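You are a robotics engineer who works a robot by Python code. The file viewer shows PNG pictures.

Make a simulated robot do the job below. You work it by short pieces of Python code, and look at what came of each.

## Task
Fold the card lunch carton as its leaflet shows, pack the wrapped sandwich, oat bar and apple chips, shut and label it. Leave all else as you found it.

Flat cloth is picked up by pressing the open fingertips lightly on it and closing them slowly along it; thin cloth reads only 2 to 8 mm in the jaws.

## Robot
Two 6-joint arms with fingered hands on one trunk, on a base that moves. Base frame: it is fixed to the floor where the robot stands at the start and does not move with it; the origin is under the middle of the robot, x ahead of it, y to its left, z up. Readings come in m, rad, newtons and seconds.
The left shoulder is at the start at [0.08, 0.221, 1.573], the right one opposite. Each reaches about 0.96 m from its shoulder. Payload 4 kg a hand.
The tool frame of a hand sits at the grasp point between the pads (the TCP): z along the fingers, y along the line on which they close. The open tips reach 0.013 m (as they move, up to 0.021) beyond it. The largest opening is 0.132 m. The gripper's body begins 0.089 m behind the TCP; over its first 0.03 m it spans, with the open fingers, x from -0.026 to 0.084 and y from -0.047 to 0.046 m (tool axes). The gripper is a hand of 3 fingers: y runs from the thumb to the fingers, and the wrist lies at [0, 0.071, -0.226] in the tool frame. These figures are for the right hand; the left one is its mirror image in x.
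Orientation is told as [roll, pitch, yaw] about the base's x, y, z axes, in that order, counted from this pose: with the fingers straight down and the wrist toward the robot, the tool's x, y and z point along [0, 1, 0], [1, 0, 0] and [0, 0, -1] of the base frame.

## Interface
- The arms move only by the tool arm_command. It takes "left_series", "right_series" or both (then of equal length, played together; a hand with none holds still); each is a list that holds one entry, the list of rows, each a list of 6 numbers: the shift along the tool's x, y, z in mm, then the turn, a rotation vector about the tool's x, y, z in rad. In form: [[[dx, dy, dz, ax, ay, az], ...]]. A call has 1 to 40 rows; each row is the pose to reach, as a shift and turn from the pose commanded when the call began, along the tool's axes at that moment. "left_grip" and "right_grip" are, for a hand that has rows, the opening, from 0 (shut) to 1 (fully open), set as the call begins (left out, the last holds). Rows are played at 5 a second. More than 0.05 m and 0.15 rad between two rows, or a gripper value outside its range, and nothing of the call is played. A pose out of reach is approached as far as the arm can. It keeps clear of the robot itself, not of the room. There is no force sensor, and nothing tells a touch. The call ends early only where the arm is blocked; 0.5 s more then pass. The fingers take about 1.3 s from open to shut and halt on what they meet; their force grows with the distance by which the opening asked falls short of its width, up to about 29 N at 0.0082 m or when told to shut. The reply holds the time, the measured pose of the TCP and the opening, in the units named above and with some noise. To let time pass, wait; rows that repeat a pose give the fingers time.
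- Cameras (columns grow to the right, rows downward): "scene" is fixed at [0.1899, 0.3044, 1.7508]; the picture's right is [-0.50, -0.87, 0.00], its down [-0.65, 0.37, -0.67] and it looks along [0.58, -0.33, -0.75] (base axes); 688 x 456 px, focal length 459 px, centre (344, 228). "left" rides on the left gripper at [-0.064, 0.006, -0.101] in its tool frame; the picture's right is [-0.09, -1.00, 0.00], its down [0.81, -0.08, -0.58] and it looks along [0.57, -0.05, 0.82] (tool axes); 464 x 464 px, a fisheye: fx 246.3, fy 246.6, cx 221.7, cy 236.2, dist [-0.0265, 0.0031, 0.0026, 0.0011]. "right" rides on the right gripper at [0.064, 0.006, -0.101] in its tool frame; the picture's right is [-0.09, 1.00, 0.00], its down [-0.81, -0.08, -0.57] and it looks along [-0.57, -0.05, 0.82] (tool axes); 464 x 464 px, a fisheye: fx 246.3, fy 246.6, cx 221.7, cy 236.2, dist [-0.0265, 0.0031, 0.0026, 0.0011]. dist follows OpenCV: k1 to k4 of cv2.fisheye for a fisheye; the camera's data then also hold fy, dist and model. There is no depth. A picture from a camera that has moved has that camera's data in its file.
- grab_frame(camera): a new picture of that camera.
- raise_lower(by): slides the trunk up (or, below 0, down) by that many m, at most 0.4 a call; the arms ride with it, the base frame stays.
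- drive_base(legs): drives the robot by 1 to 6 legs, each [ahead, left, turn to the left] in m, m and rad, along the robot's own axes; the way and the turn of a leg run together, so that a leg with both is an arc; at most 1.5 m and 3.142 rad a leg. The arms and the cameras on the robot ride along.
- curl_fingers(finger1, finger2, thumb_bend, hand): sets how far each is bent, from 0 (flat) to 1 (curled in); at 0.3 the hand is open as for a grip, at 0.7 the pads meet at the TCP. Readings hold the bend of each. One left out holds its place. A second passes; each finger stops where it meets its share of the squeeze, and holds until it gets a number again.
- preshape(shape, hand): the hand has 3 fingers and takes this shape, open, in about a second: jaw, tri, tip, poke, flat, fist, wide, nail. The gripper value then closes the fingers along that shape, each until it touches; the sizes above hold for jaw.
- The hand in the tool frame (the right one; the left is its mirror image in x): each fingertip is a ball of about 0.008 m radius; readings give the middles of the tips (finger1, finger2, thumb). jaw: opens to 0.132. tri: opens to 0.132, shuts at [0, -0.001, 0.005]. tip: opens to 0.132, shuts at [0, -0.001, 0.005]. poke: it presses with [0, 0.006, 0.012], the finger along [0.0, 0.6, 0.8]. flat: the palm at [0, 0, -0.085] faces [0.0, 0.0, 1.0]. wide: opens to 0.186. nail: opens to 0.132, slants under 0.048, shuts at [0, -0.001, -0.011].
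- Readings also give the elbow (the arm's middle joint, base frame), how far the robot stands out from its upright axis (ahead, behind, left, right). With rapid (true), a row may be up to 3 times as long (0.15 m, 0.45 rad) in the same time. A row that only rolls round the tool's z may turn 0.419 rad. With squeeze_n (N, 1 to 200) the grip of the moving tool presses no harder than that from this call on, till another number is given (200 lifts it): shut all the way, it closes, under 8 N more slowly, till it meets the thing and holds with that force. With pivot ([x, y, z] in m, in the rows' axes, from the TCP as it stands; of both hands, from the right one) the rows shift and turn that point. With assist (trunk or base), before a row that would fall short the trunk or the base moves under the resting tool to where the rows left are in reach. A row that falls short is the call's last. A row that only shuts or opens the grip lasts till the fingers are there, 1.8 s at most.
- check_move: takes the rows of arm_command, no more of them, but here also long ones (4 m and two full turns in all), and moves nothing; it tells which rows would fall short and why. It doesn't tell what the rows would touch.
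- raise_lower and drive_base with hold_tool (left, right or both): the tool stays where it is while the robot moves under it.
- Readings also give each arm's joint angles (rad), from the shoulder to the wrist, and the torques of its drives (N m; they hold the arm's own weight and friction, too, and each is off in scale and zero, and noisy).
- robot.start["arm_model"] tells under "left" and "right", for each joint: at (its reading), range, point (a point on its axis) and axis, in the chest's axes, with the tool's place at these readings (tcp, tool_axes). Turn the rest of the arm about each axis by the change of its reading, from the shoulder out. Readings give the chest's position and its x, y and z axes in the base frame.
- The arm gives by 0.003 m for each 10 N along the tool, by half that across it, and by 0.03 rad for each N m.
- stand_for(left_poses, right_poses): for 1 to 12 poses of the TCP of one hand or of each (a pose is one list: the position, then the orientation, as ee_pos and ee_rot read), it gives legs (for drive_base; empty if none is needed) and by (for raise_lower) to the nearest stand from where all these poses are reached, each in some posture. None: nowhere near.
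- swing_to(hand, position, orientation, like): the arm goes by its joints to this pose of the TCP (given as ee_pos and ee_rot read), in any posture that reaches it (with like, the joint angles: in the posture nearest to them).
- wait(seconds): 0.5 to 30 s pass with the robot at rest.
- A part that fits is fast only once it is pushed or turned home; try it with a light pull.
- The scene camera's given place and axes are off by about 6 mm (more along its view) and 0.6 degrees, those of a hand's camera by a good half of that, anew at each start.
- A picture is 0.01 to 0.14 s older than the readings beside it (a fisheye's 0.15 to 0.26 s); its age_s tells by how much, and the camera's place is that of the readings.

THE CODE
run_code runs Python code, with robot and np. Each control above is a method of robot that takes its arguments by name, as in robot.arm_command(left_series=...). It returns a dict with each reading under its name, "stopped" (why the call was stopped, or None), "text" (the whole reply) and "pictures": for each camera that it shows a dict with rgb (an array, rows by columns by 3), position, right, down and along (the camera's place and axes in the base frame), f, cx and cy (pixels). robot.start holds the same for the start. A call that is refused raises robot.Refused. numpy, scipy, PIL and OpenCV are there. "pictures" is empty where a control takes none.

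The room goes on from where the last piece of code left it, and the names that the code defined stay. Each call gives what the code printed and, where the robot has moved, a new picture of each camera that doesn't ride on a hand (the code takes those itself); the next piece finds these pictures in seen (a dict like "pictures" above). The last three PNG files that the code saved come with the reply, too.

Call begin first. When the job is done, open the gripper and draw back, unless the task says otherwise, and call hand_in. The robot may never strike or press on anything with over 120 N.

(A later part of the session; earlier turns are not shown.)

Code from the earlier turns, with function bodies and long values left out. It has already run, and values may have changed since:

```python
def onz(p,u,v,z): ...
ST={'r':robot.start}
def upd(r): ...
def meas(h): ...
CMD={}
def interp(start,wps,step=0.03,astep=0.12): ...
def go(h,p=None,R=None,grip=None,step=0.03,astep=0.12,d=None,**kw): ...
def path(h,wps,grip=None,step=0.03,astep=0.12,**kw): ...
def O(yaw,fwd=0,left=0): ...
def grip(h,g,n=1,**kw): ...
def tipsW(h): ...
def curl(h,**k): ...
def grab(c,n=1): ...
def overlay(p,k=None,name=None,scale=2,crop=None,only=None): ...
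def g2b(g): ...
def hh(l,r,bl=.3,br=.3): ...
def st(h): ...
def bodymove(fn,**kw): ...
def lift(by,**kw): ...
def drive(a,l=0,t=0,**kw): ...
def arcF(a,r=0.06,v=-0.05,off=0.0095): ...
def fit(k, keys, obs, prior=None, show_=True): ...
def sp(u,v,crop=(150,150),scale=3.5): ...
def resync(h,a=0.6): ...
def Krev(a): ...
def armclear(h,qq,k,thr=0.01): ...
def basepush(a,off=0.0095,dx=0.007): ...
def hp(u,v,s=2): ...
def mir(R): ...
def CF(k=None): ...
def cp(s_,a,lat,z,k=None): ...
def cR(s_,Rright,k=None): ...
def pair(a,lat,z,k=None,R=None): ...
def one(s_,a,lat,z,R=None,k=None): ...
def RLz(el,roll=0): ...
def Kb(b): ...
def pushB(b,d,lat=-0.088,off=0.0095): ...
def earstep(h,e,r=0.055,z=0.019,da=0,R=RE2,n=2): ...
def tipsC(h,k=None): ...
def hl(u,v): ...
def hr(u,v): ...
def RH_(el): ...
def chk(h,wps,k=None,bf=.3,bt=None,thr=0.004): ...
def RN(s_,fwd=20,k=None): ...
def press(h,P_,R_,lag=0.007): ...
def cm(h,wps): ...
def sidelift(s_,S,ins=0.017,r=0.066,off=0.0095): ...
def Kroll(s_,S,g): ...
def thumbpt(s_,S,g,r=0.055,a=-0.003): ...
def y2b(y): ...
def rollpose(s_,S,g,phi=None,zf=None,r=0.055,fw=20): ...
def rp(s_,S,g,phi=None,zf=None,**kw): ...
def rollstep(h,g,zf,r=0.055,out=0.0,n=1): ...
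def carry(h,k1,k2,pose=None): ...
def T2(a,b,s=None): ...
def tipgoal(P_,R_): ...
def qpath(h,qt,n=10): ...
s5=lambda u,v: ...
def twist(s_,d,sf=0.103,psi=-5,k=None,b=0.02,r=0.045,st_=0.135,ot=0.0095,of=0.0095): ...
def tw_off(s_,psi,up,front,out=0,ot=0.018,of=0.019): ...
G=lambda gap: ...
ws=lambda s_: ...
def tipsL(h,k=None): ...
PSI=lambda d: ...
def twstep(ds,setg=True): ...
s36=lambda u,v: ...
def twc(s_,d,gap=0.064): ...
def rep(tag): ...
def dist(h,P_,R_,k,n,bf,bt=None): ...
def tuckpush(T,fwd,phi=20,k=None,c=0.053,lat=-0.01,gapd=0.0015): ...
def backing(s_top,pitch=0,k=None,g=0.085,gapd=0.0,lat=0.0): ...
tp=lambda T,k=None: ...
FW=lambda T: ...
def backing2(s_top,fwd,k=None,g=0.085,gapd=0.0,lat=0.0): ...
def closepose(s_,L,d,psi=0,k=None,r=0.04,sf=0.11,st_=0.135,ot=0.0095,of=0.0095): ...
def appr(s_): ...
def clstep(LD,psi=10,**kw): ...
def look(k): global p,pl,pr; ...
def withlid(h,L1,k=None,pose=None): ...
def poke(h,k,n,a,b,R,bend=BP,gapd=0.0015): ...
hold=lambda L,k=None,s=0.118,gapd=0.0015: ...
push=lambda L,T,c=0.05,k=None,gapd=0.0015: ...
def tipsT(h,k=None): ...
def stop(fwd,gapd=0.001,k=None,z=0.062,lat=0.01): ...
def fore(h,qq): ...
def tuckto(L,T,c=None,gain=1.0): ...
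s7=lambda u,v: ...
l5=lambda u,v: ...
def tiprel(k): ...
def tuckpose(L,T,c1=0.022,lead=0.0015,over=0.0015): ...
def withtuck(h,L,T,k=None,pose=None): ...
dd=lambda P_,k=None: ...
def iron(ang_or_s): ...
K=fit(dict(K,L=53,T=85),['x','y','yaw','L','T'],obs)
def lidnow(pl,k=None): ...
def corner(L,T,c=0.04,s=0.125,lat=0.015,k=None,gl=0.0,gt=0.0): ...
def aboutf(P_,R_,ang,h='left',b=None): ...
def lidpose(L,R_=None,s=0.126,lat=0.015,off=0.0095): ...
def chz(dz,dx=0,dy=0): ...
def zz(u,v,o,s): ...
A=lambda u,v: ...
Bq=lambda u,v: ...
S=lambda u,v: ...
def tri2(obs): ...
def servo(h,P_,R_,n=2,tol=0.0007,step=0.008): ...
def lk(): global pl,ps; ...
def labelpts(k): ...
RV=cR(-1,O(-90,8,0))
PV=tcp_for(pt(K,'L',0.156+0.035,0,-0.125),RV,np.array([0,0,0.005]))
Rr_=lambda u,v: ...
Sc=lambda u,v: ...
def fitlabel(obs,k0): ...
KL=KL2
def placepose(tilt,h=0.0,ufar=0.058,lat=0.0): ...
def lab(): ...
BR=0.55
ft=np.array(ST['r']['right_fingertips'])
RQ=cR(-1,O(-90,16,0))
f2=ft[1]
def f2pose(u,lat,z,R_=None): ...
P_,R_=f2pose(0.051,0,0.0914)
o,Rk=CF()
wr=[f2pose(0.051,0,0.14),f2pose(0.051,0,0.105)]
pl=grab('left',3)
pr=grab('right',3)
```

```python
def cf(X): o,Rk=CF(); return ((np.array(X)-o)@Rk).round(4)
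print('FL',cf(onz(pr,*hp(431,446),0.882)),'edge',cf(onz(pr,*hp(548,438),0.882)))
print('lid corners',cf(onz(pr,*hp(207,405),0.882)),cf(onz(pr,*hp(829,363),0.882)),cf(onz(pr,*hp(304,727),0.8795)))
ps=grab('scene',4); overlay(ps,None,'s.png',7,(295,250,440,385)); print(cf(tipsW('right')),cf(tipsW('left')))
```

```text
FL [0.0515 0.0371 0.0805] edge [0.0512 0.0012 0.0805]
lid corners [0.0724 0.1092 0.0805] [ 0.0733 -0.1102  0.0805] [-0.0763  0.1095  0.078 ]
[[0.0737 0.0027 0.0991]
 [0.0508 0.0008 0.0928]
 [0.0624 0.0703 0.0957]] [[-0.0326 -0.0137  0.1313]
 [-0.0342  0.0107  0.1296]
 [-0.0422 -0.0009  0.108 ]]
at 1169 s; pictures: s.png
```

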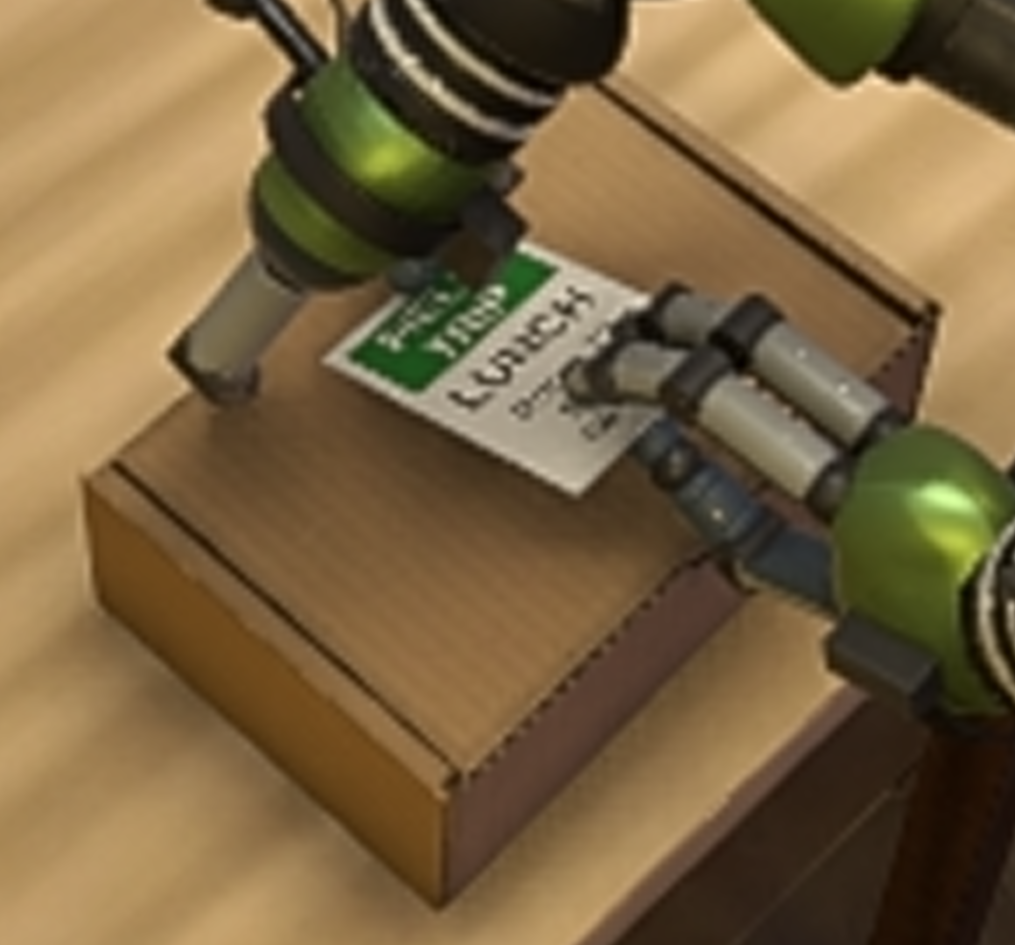

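```python
grip('left',0.0,n=6,squeeze_n=6); upd(robot.wait(seconds=0.5)); print(ST['r']['left_fingertips'])
go('right',d=[0,0,0.012],step=0.003,quiet=True); go('right',d=[0,0,0.04],step=0.015,quiet=True)
curl('right',finger1=0.3,finger2=0.3,thumb_bend=0.3)
go('right',PV,RV,step=0.015,quiet=True); upd(robot.wait(seconds=0.5))
pl=grab('left',3); pr=grab('right',3); ps=grab('scene',4)
overlay(pr,None,'r.png',4,(95,105,345,305)); overlay(pl,None,'l.png',3.5,(130,60,380,330)); overlay(ps,None,'s.png',7,(295,250,440,385))
```

```text
[[-0.0116, 0.0075, 0.0048], [0.0124, 0.008, 0.0058], [-0.0002, -0.0051, 0.0035]]
at 1178 s; pictures: scene, r.png, l.png, s.png
```

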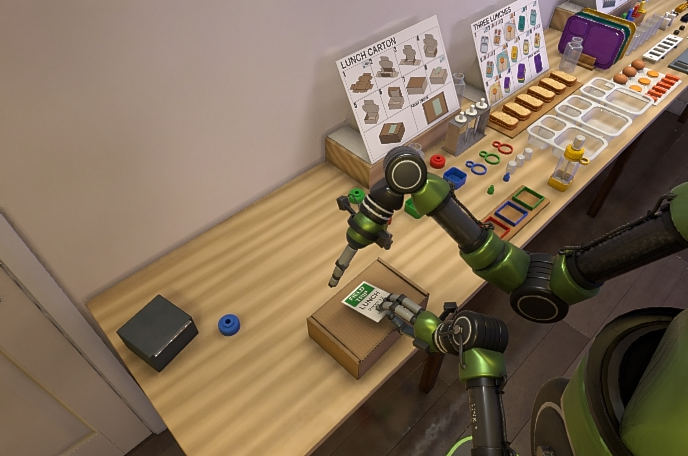

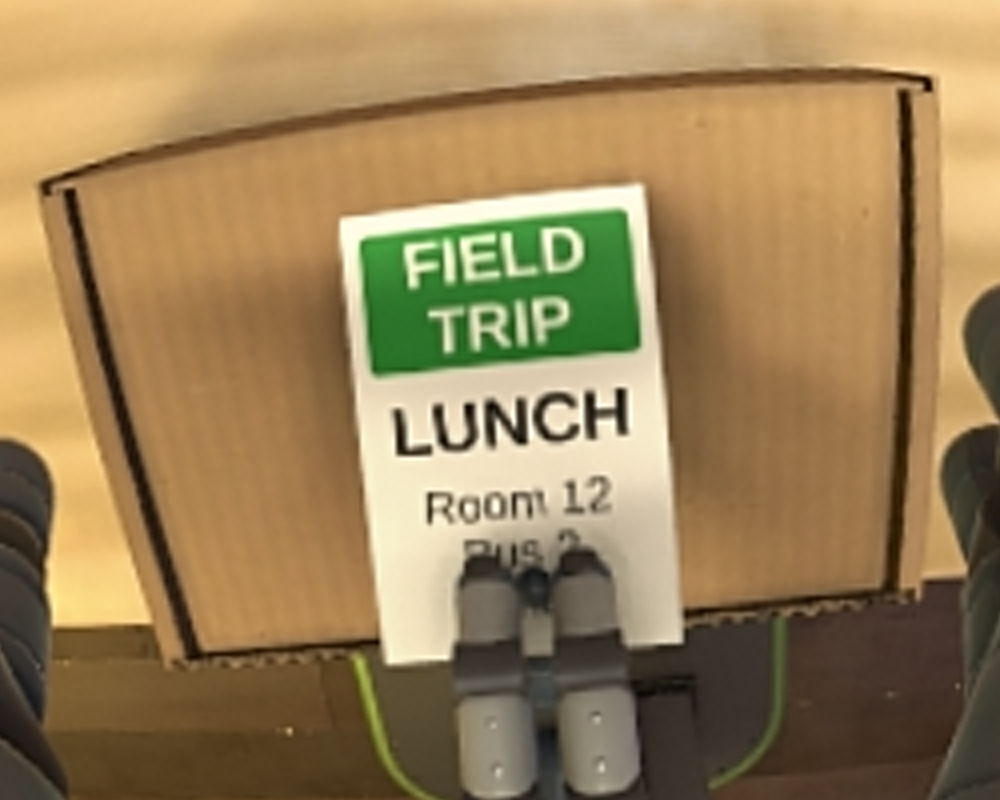

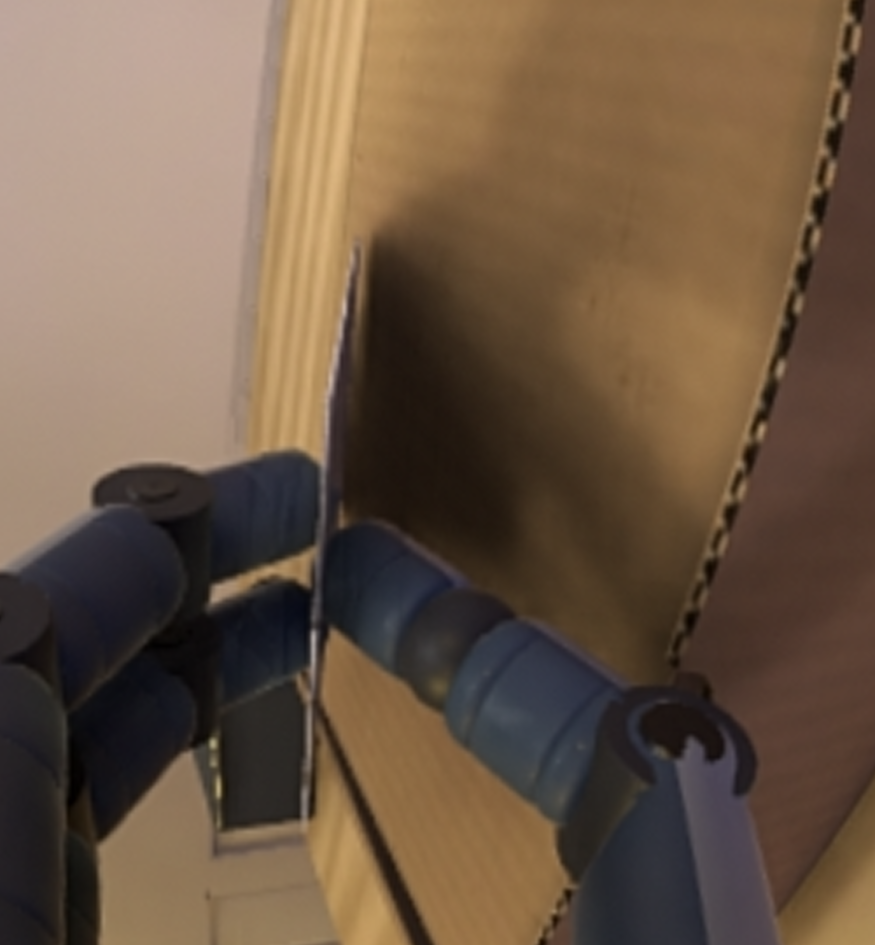

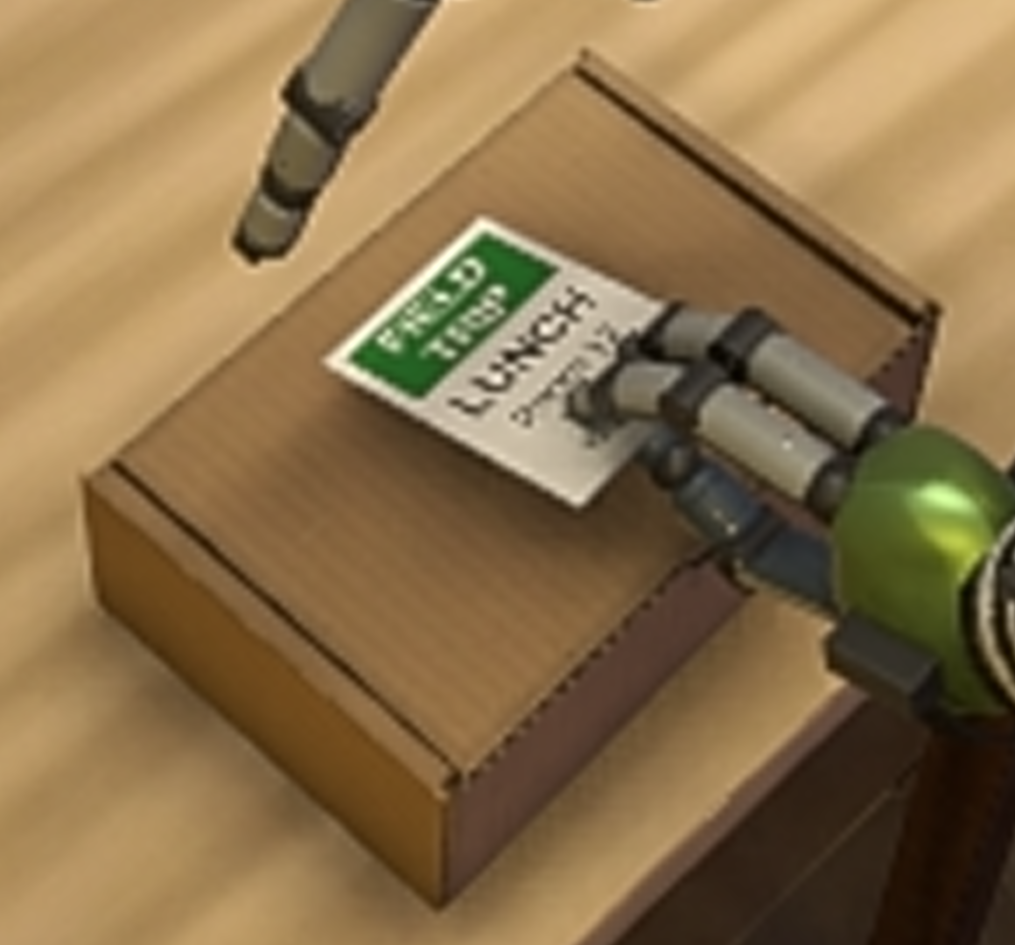

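```python
R4=lambda u,v:zz(u,v,(95,105),4); L35=lambda u,v:zz(u,v,(130,60),3.5)
obsL=[(pr,0,R4(340,217)),(pr,1,R4(643,182)),(pr,2,R4(684,643)),(pr,3,R4(385,665)),(ps,0,Sc(323,362)),(ps,1,Sc(483,215)),(ps,3,Sc(583,510)),(pl,1,L35(358,241)),(pl,3,L35(303,826)),(pl,2,L35(330,395))]
KL=fitlabel(obsL,KL); print(KL); W_=lab()
def lidc(p_,cs,f_):
    X=np.array([onz(p_,*f_(*c),z) for c,z in zip(cs,(0.882,0.882,0.880,0.880))]); print(cf(X).tolist(),cf(X.mean(0)))
lidc(pr,[(76,188),(898,89),(886,589),(199,651)],R4); lidc(ps,[(118,457),(572,66),(915,325),(462,772)],Sc)
print('far edge on lid plane',cf(onz(pr,*R4(340,217),0.883)),cf(onz(pr,*R4(643,182),0.885)),cf(onz(ps,*Sc(323,362),0.883)),cf(onz(ps,*Sc(483,215),0.885)))
for t in (16,17,18,19):
    P_,R_=placepose(t,h=-0.001,ufar=0.0585); print(t,cf(P_),[(n,round(dist('left',P_,R_,K,n,0.7)[0],4)) for n in ('L','F')])
print(cf(meas('left')[0]),[(n,round(dist('left',*meas('left'),K,n,0.7)[0],4)) for n in ('L','F')])
```

```text
[-0.9  0.6 -0.9  0.8 -0.5 -1.3  0.3 -0.2 -0.5  0.1 -0.5  1.  -0.6 -0.3 -0.  -3.  -3.   0.8  1.8  0. ]
{'droop': np.float64(3.3959), 'yaw': np.float64(-1.0117), 'dx': np.float64(0.0021), 'dz': np.float64(0.017)}
[[0.0529, 0.039, 0.0817], [0.0532, -0.037, 0.082], [-0.0545, -0.0372, 0.1194], [-0.0547, 0.0388, 0.1192]]
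[[0.074, 0.1087, 0.0805], [0.0757, -0.1066, 0.0805], [-0.0727, -0.1075, 0.0785], [-0.0727, 0.1082, 0.0785]] [0.0011 0.0007 0.0795]
[[0.0744, 0.1073, 0.0805], [0.0756, -0.1086, 0.0805], [-0.0741, -0.1073, 0.0785], [-0.0742, 0.1089, 0.0785]] [0.0004 0.0001 0.0795]
far edge on lid plane [0.0534 0.0381 0.0815] [ 0.0541 -0.0377  0.0835] [0.0524 0.038  0.0815] [ 0.0537 -0.0391  0.0835]
16 [-0.0379 -0.002   0.1126] [('L', np.float64(0.0007)), ('F', np.float64(-0.0018))]
17 [-0.0373 -0.002   0.1143] [('L', np.float64(0.0026)), ('F', np.float64(0.0003))]
18 [-0.0367 -0.002   0.116 ] [('L', np.float64(0.0046)), ('F', np.float64(0.0025))]
19 [-0.0361 -0.0019  0.1176] [('L', np.float64(0.0068)), ('F', np.float64(0.0048))]
[-0.0435 -0.0014  0.1146] [('L', np.float64(0.0057)), ('F', np.float64(0.003))]
at 1178 s; pictures: none, as the robot has not moved
```

```python
go('left',d=[0,0,0.003],step=0.002,quiet=True)
servo('left',*placepose(17.5,h=0.002,ufar=0.059,lat=0.0003),step=0.002,n=1)
servo('left',*placepose(17.5,h=-0.0008,ufar=0.059,lat=0.0003),step=0.002,n=1); W_=lab(); st('left')
ft=np.array(ST['r']['right_fingertips']); f2=ft[1]; print(ft)
RQ=cR(-1,O(-90,16,-8))
P_,R_=f2pose(0.054,0,0.091); print(cf(ft@R_.T+P_), hh(CMD['left'],(P_,R_),0.55,0.3), hh(CMD['left'],(P_,R_),0.7,0.3))
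wr=[f2pose(0.054,0,0.15),f2pose(0.054,0,0.106)]
chk('right',wr+[(P_,R_)],K,0.3,thr=0.012)
path('right',wr[:1],step=0.015,quiet=True); servo('right',*wr[1],step=0.008); servo('right',*f2pose(0.054,0,0.096),step=0.003,n=1)
upd(robot.wait(seconds=0.5)); print(cf(tipsW('right'))); st('right')
pl=grab('left',3); pr=grab('right',3); ps=grab('scene',3)
overlay(pr,None,'r.png',2); overlay(pl,None,'l.png',3.5,(130,60,380,330)); overlay(ps,None,'s.png',7,(295,250,440,385))
```

```text
left err [3.6 0.8 1.4] rot [-0.1  0.4  0.3]
left err [-0.3 -0.9  0.7] rot [-0.1  0.4  0.3]
[[0.0598, 0.0386, 0.0795], [0.0594, -0.0374, 0.0799], [-0.0474, -0.0365, 0.1197], [-0.047, 0.0395, 0.1193]]
left lag [ 2.6  0.4 -0.3] tips [[0.5951, -0.1853, 0.9233], [0.5942, -0.1605, 0.9209], [0.5892, -0.1737, 0.9102]] tau [ 0.99  5.27  0.16  6.69 -0.31  0.8   0.02]
[[ 0.0128  0.0745  0.0055]
 [-0.0122  0.074   0.0053]
 [ 0.0002 -0.0749  0.0042]]
[[ 0.0781  0.0004  0.0977]
 [ 0.054  -0.      0.091 ]
 [ 0.0656  0.1481  0.0747]] (42, 'f2tip', 'f2p') (51, 'f2tip', 'f2p')
right ik 0.0 [-0.51  0.35  0.    1.52  0.37 -1.38  2.01] min q2 0.35 {'B': ('f1tip', 11), 'L': ('f2tip', 5)}
{'right hand out of reach, approached as far as the arm can': 'row 4 (row 4: the arm would meet the other arm; short by 0.005 m and 0.0 rad)'}
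right err [  0.3  -0.8 -15. ] rot [-0.3 -0.1 -0.2]
{'right hand out of reach, approached as far as the arm can': 'row 2 (row 2: the arm would meet the other arm; short by 0.006 m and 0.0 rad)'}
{'right hand out of reach, approached as far as the arm can': 'row 1 (row 1: the arm would meet the other arm; short by 0.004 m and 0.0 rad)'}
right err [  0.1  -1.  -24.9] rot [-0.3 -0.1 -0.2]
[[0.0782 0.0014 0.1273]
 [0.0542 0.0009 0.1206]
 [0.0653 0.1491 0.105 ]]
right lag [0.  0.1 0. ] tips [[0.7016, -0.1663, 0.9288], [0.6776, -0.1679, 0.9221], [0.6819, -0.0193, 0.9065]] tau [-1.71 15.21 -4.21  7.98  0.12  0.42 -0.25]
at 1187 s; pictures: scene, r.png, l.png, s.png
```

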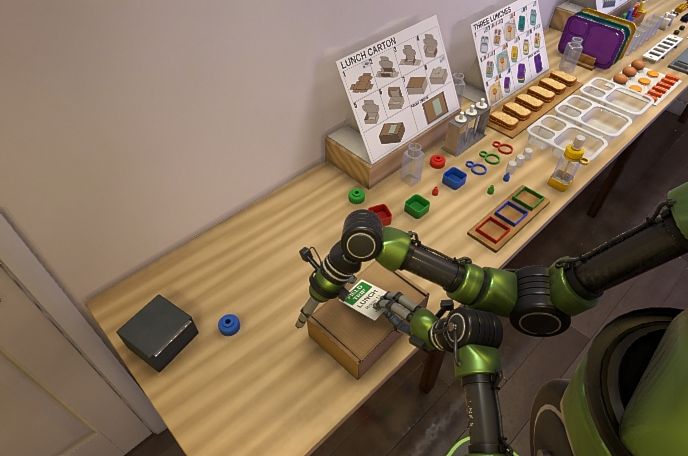

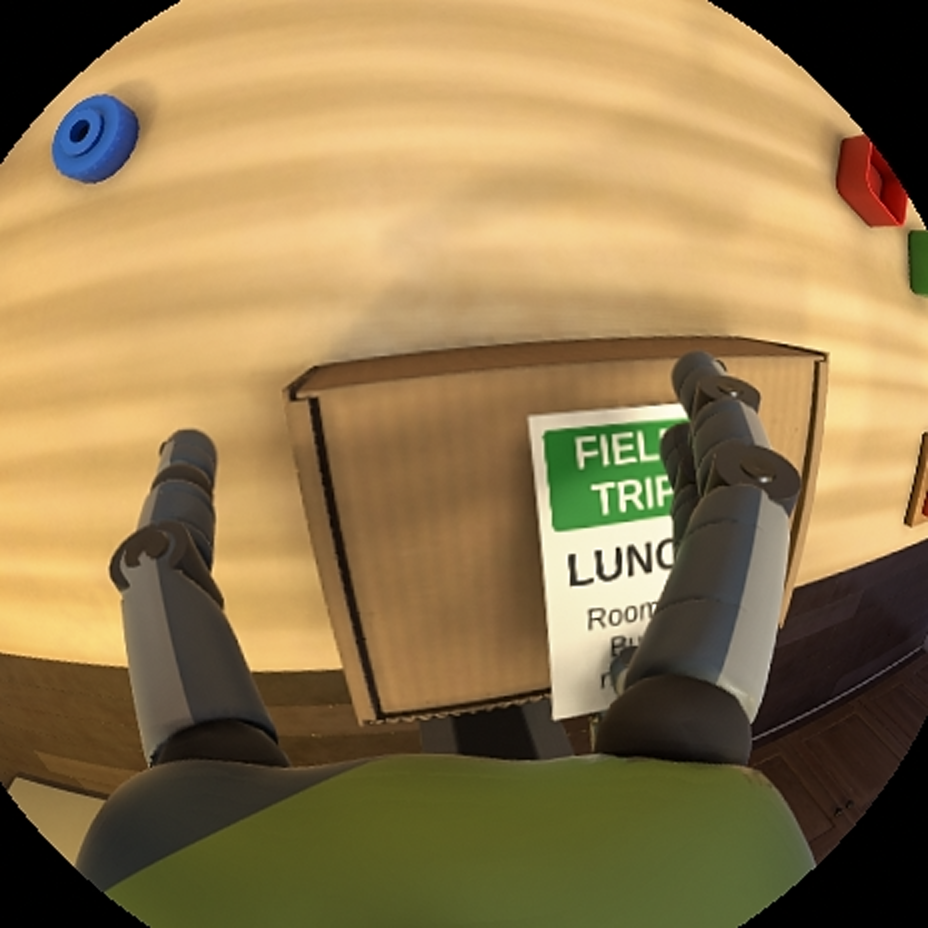

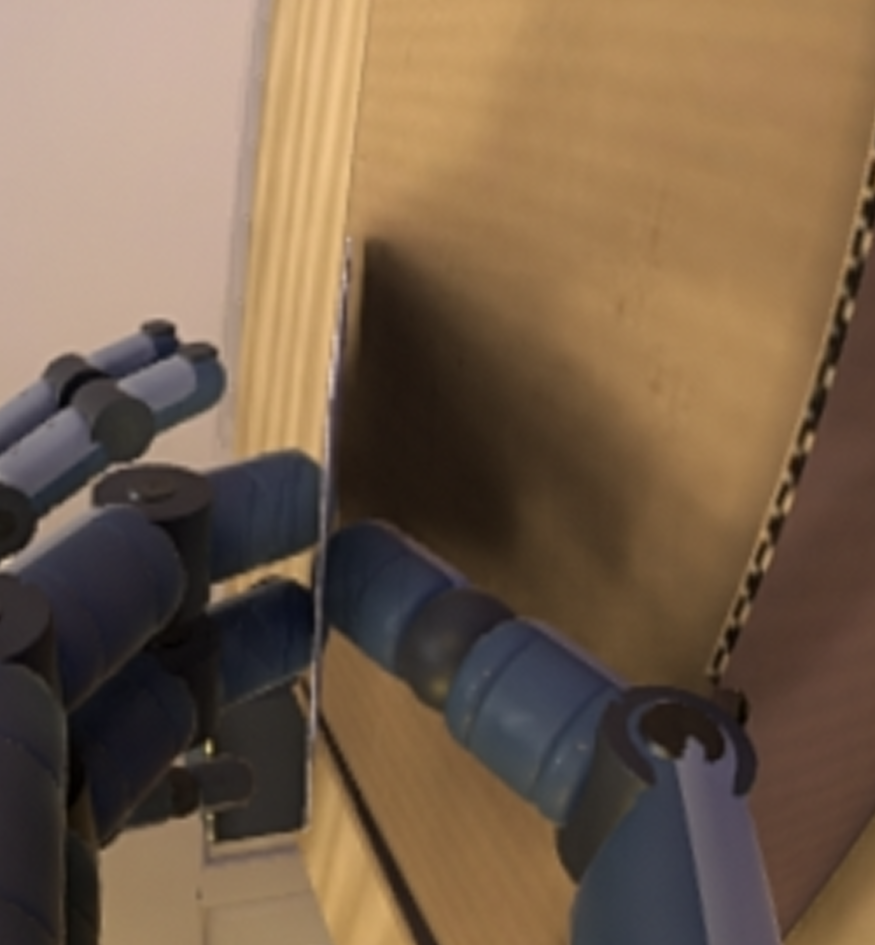

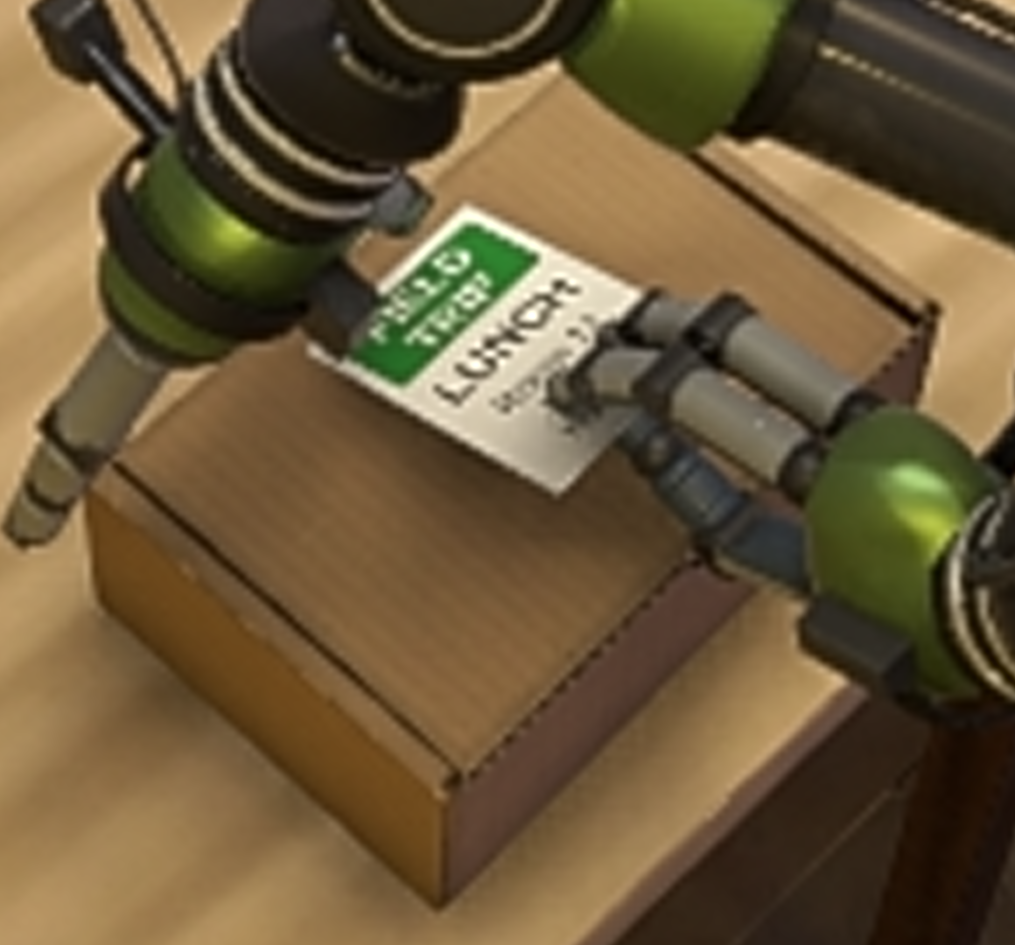

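```python
ft=np.array(ST['r']['right_fingertips']); f2=ft[2]
RQ=cR(-1,O(-90,14,6))
P_,R_=f2pose(0.054,0,0.091); print(cf(ft@R_.T+P_), hh(CMD['left'],(P_,R_),0.55,0.3))
wr=[(CMD['right'][0]+[0,0,0.05],CMD['right'][1]),f2pose(0.054,0,0.16),f2pose(0.054,0,0.106)]
chk('right',wr+[(P_,R_)],K,0.3,thr=0.015)
print([hh(CMD['left'],x,0.7,0.3) for x in interp(CMD['right'],wr,0.04)])
print(cm('right',wr+[(P_,R_)]))
```

```text
[[ 0.0665 -0.1488  0.0772]
 [ 0.0422 -0.1477  0.0714]
 [ 0.054  -0.      0.091 ]] (43, 'f1tip', 'thp')
right ik 0.0002 [-0.1   0.16  0.    1.74  0.76 -1.53  1.74] min q2 0.16 {'L': ('thtip', 4)}
[(69, 'f2tip', 'f2d'), (80, 'f1d', 'f2tip'), (76, 'f1d', 'f2d'), (86, 'f1d', 'f2d'), (79, 'f2tip', 'thd'), (74, 'f1tip', 'thtip'), (64, 'f1tip', 'thd'), (57, 'f1tip', 'thp')]
{'stopped': None, 'every row is in reach': '', 'right fingertips at the last pose, as now bent (base frame)': [[0.75, -0.148, 0.88], [0.728, -0.154, 0.874], [0.698, -0.009, 0.893]]}
None
at 1187 s; pictures: scene
```

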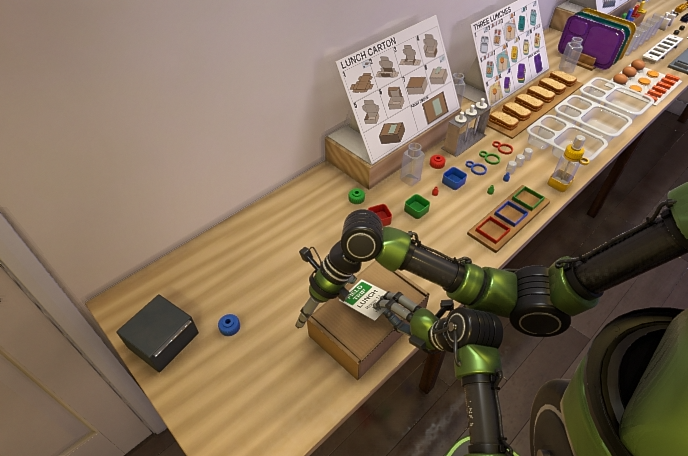

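```python
path('right',wr[:2],step=0.02,quiet=True); servo('right',*wr[2],step=0.008); servo('right',*f2pose(0.054,0,0.097),step=0.003,n=1)
upd(robot.wait(seconds=0.5)); print(cf(tipsW('right'))); st('right')
def lk2():
    global pl,pr,ps
    pl=grab('left',3); pr=grab('right',3); ps=grab('scene',3)
    overlay(pr,None,'r.png',2); overlay(pl,None,'l.png',3.5,(130,60,380,330)); overlay(ps,None,'s.png',7,(295,250,440,385))
lk2()
```

```text
right err [-1.2  0.2 -1.1] rot [ 0.3  0.2 -0. ]
right err [ 0.1  0.8 -1.4] rot [ 0.3  0.2 -0. ]
[[ 0.0665 -0.1495  0.085 ]
 [ 0.0422 -0.1484  0.0792]
 [ 0.0539 -0.0007  0.098 ]]
right lag [ 0.9  2.4 -1.1] tips [[0.6967, -0.3175, 0.8865], [0.6724, -0.3176, 0.8807], [0.6774, -0.1694, 0.8995]] tau [-1.13 11.59 -4.14  7.65  0.35  0.31 -0.22]
at 1196 s; pictures: scene, r.png, l.png, s.png
```

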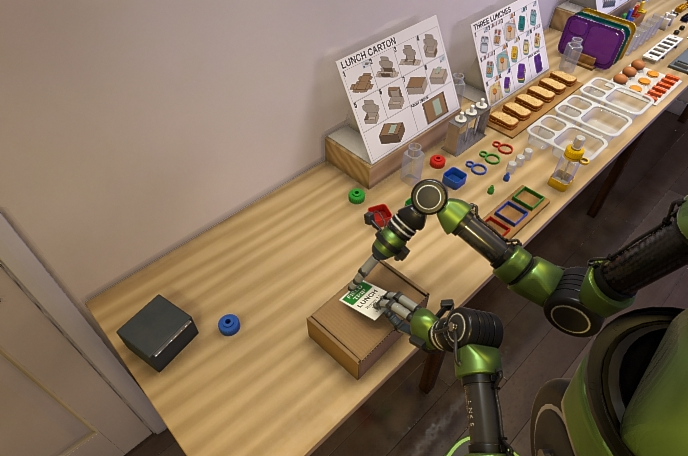

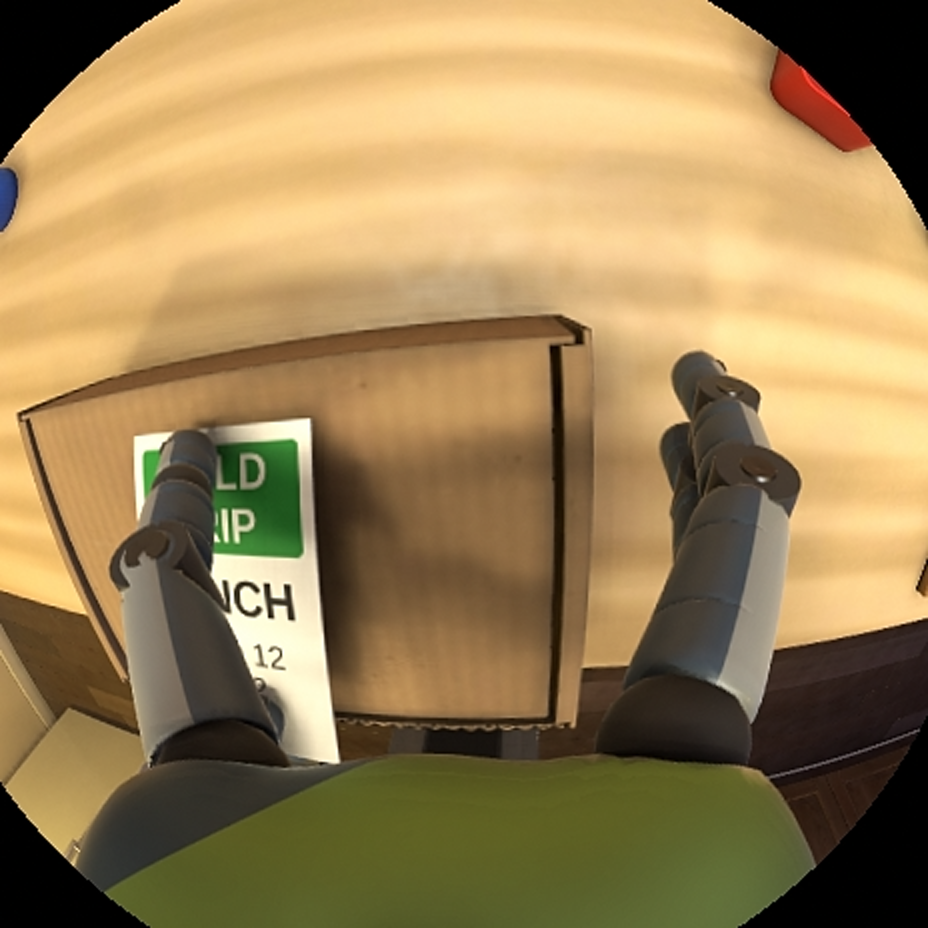

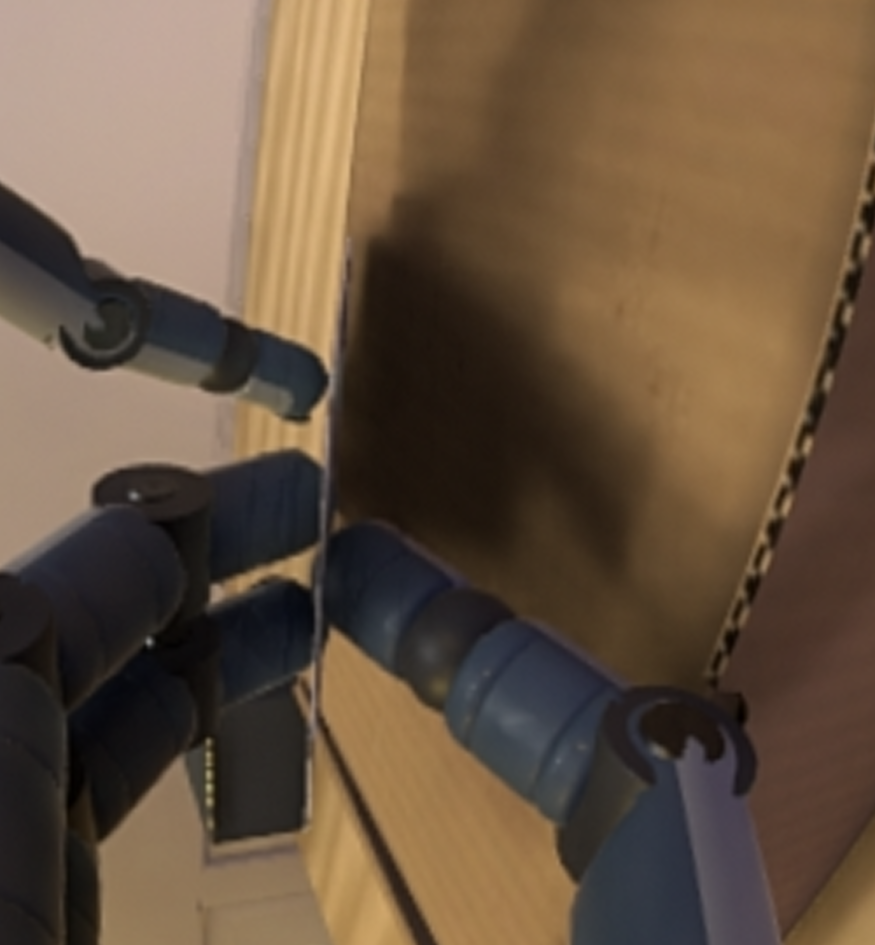

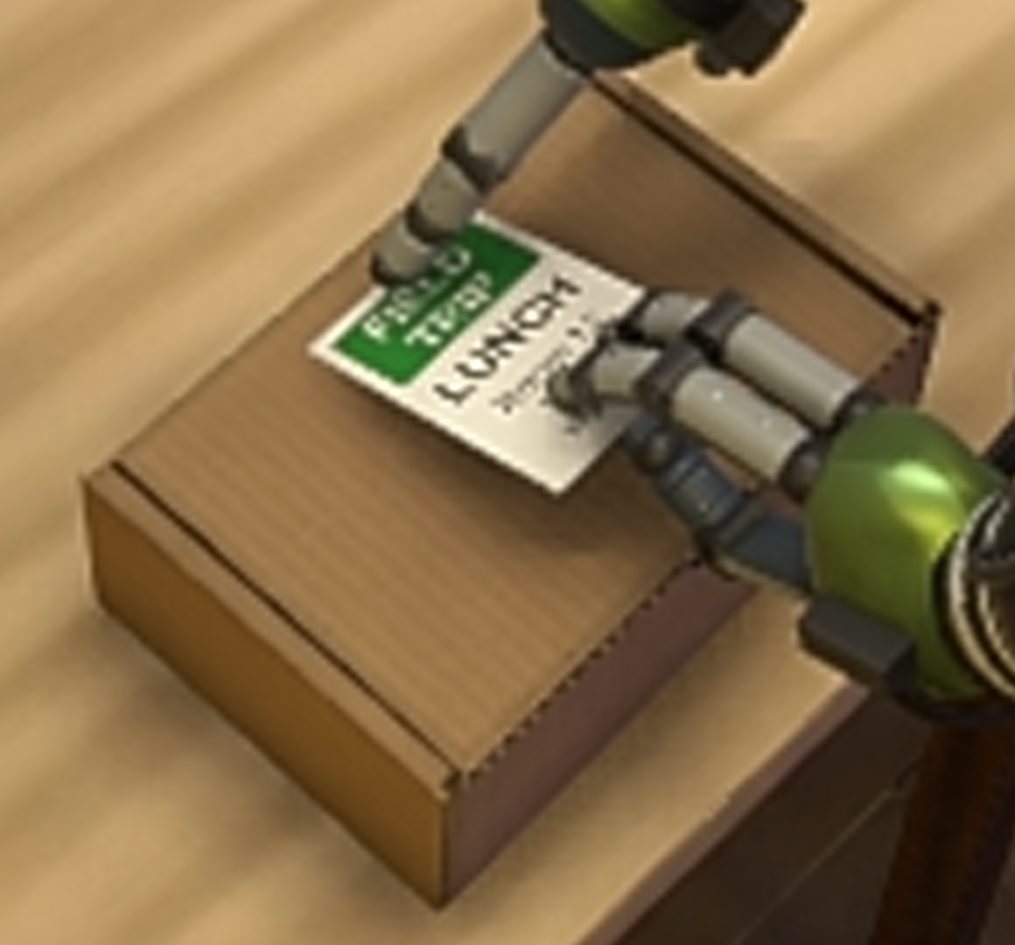

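```python
go('right',d=[-0.0015,0,-0.002],step=0.001,quiet=True)
for i in range(5):
    go('right',d=[0,0,-0.0012],step=0.001,quiet=True); print(cf(tipsW('right')[2]),ST['r']['right_fingertips'][2]); st('right')
    tau=ST['r']['right_joint torques']
    if tau[3]<6.6 or meas('right')[0][2]-CMD['right'][0][2]>0.003: break
upd(robot.wait(seconds=0.5)); st('right'); lk2()
```

```text
[0.0536 0.0015 0.0949] [0.0002, -0.0749, 0.0042]
right lag [-0.2  0.3 -1.2] tips [[0.6963, -0.3154, 0.8834], [0.672, -0.3154, 0.8776], [0.6769, -0.1673, 0.8964]] tau [-2.12 10.92 -4.14  7.6   0.37  0.47 -0.21]
[0.0535 0.001  0.0936] [0.0002, -0.0749, 0.0042]
right lag [-0.1  0.8 -1. ] tips [[0.6961, -0.3159, 0.882], [0.6718, -0.3159, 0.8761], [0.6769, -0.1678, 0.8951]] tau [-2.06 11.31 -4.14  7.35  0.35  0.41 -0.27]
[0.0545 0.003  0.0922] [-0.0007, -0.0763, 0.0041]
right lag [-1.9  0.1 -0.8] tips [[0.6979, -0.3152, 0.8806], [0.6736, -0.3152, 0.8747], [0.6778, -0.1657, 0.8937]] tau [-2.23 11.61 -4.24  7.54  0.4   0.36 -0.17]
[ 0.053  -0.0005  0.0916] [0.0001, -0.0738, 0.0039]
right lag [ 0.4  1.2 -1.3] tips [[0.6954, -0.3163, 0.8799], [0.6711, -0.3163, 0.874], [0.6764, -0.1693, 0.8931]] tau [-0.89 10.49 -3.93  6.73  0.33  0.12 -0.23]
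[ 0.0527 -0.0011  0.0932] [0.0001, -0.0738, 0.0039]
right lag [ 0.6  1.7 -3.9] tips [[0.6954, -0.3169, 0.8811], [0.6711, -0.3168, 0.8753], [0.6762, -0.1699, 0.8947]] tau [-1.01  9.49 -4.23  6.68  0.3   0.13 -0.23]
right lag [ 1.6  2.8 -2. ] tips [[0.6941, -0.3179, 0.8791], [0.6698, -0.3179, 0.8732], [0.6753, -0.1709, 0.8929]] tau [-1.46  9.43 -4.26  6.59  0.2  -0.05 -0.2 ]
at 1201 s; pictures: scene, r.png, l.png, s.png
```

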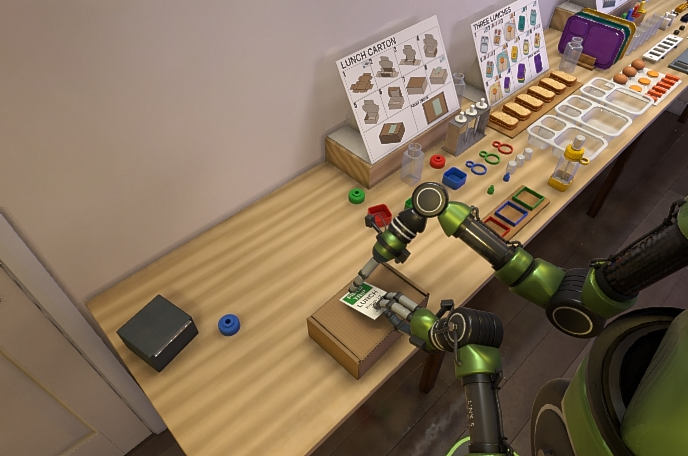

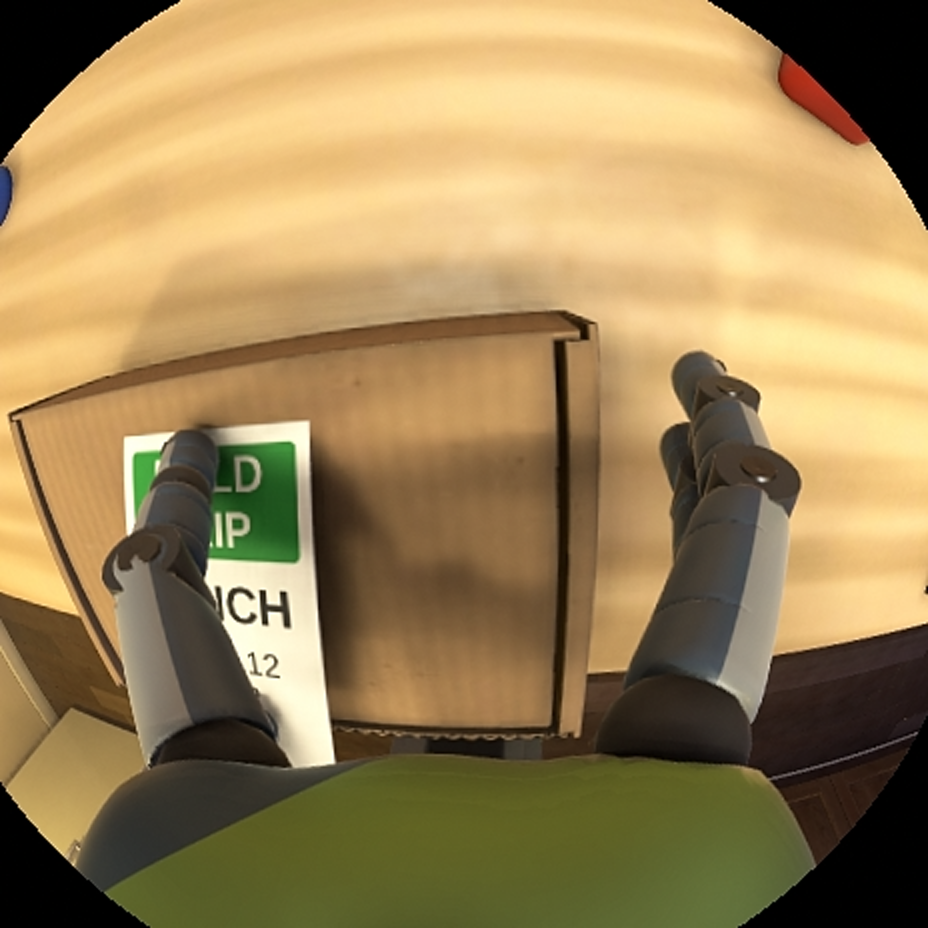

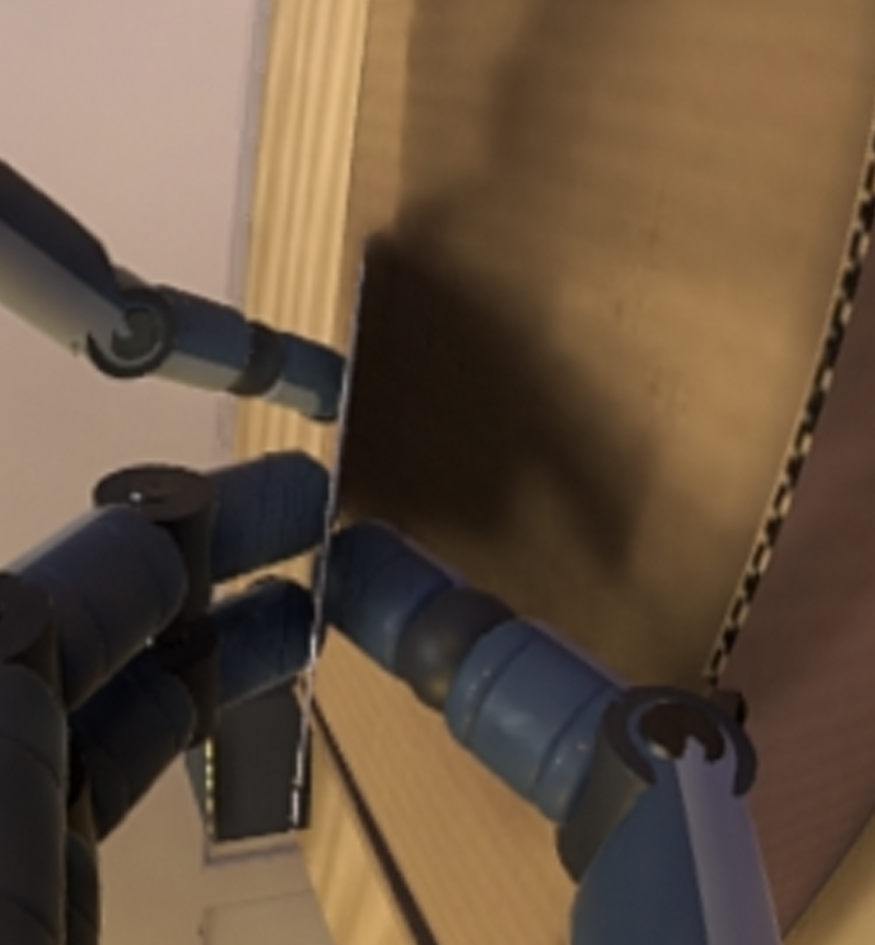

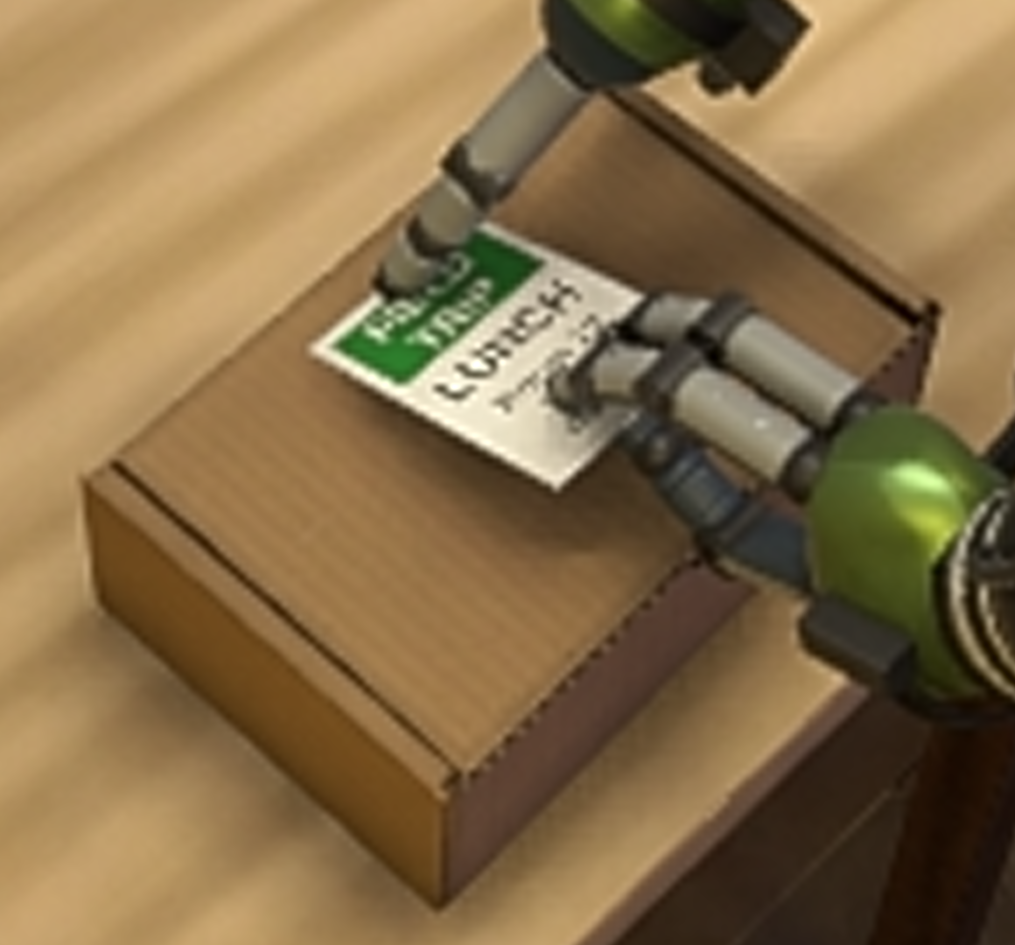

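```python
print('before',cf(onz(pr,*hp(124,436),0.882)),cf(onz(pr,*hp(310,421),0.882)),'lid',cf(onz(pr,*hp(21,419),0.882)),cf(onz(pr,*hp(554,339),0.882)),cf(onz(pr,*hp(552,727),0.880)))
curl('left',finger1=0.6,finger2=0.6); upd(robot.wait(seconds=0.5)); st('left'); st('right'); lk2()
```

```text
before [0.0604 0.0372 0.0805] [ 0.0587 -0.0391  0.0805] lid [0.0746 0.1061 0.0805] [ 0.0763 -0.1082  0.0805] [-0.0705 -0.1092  0.0785]
left lag [ 2.5  0.8 -0.3] tips [[0.598, -0.1853, 0.9313], [0.5976, -0.1618, 0.9313], [0.5892, -0.174, 0.9102]] tau [ 0.35  4.84 -0.47  7.07 -0.44  0.75  0.16]
right lag [ 1.7  2.8 -2. ] tips [[0.694, -0.3179, 0.8789], [0.6697, -0.3178, 0.8731], [0.6752, -0.1709, 0.8931]] tau [-2.07  9.53 -4.27  6.69  0.14 -0.07 -0.16]
at 1203 s; pictures: scene, r.png, l.png, s.png
```

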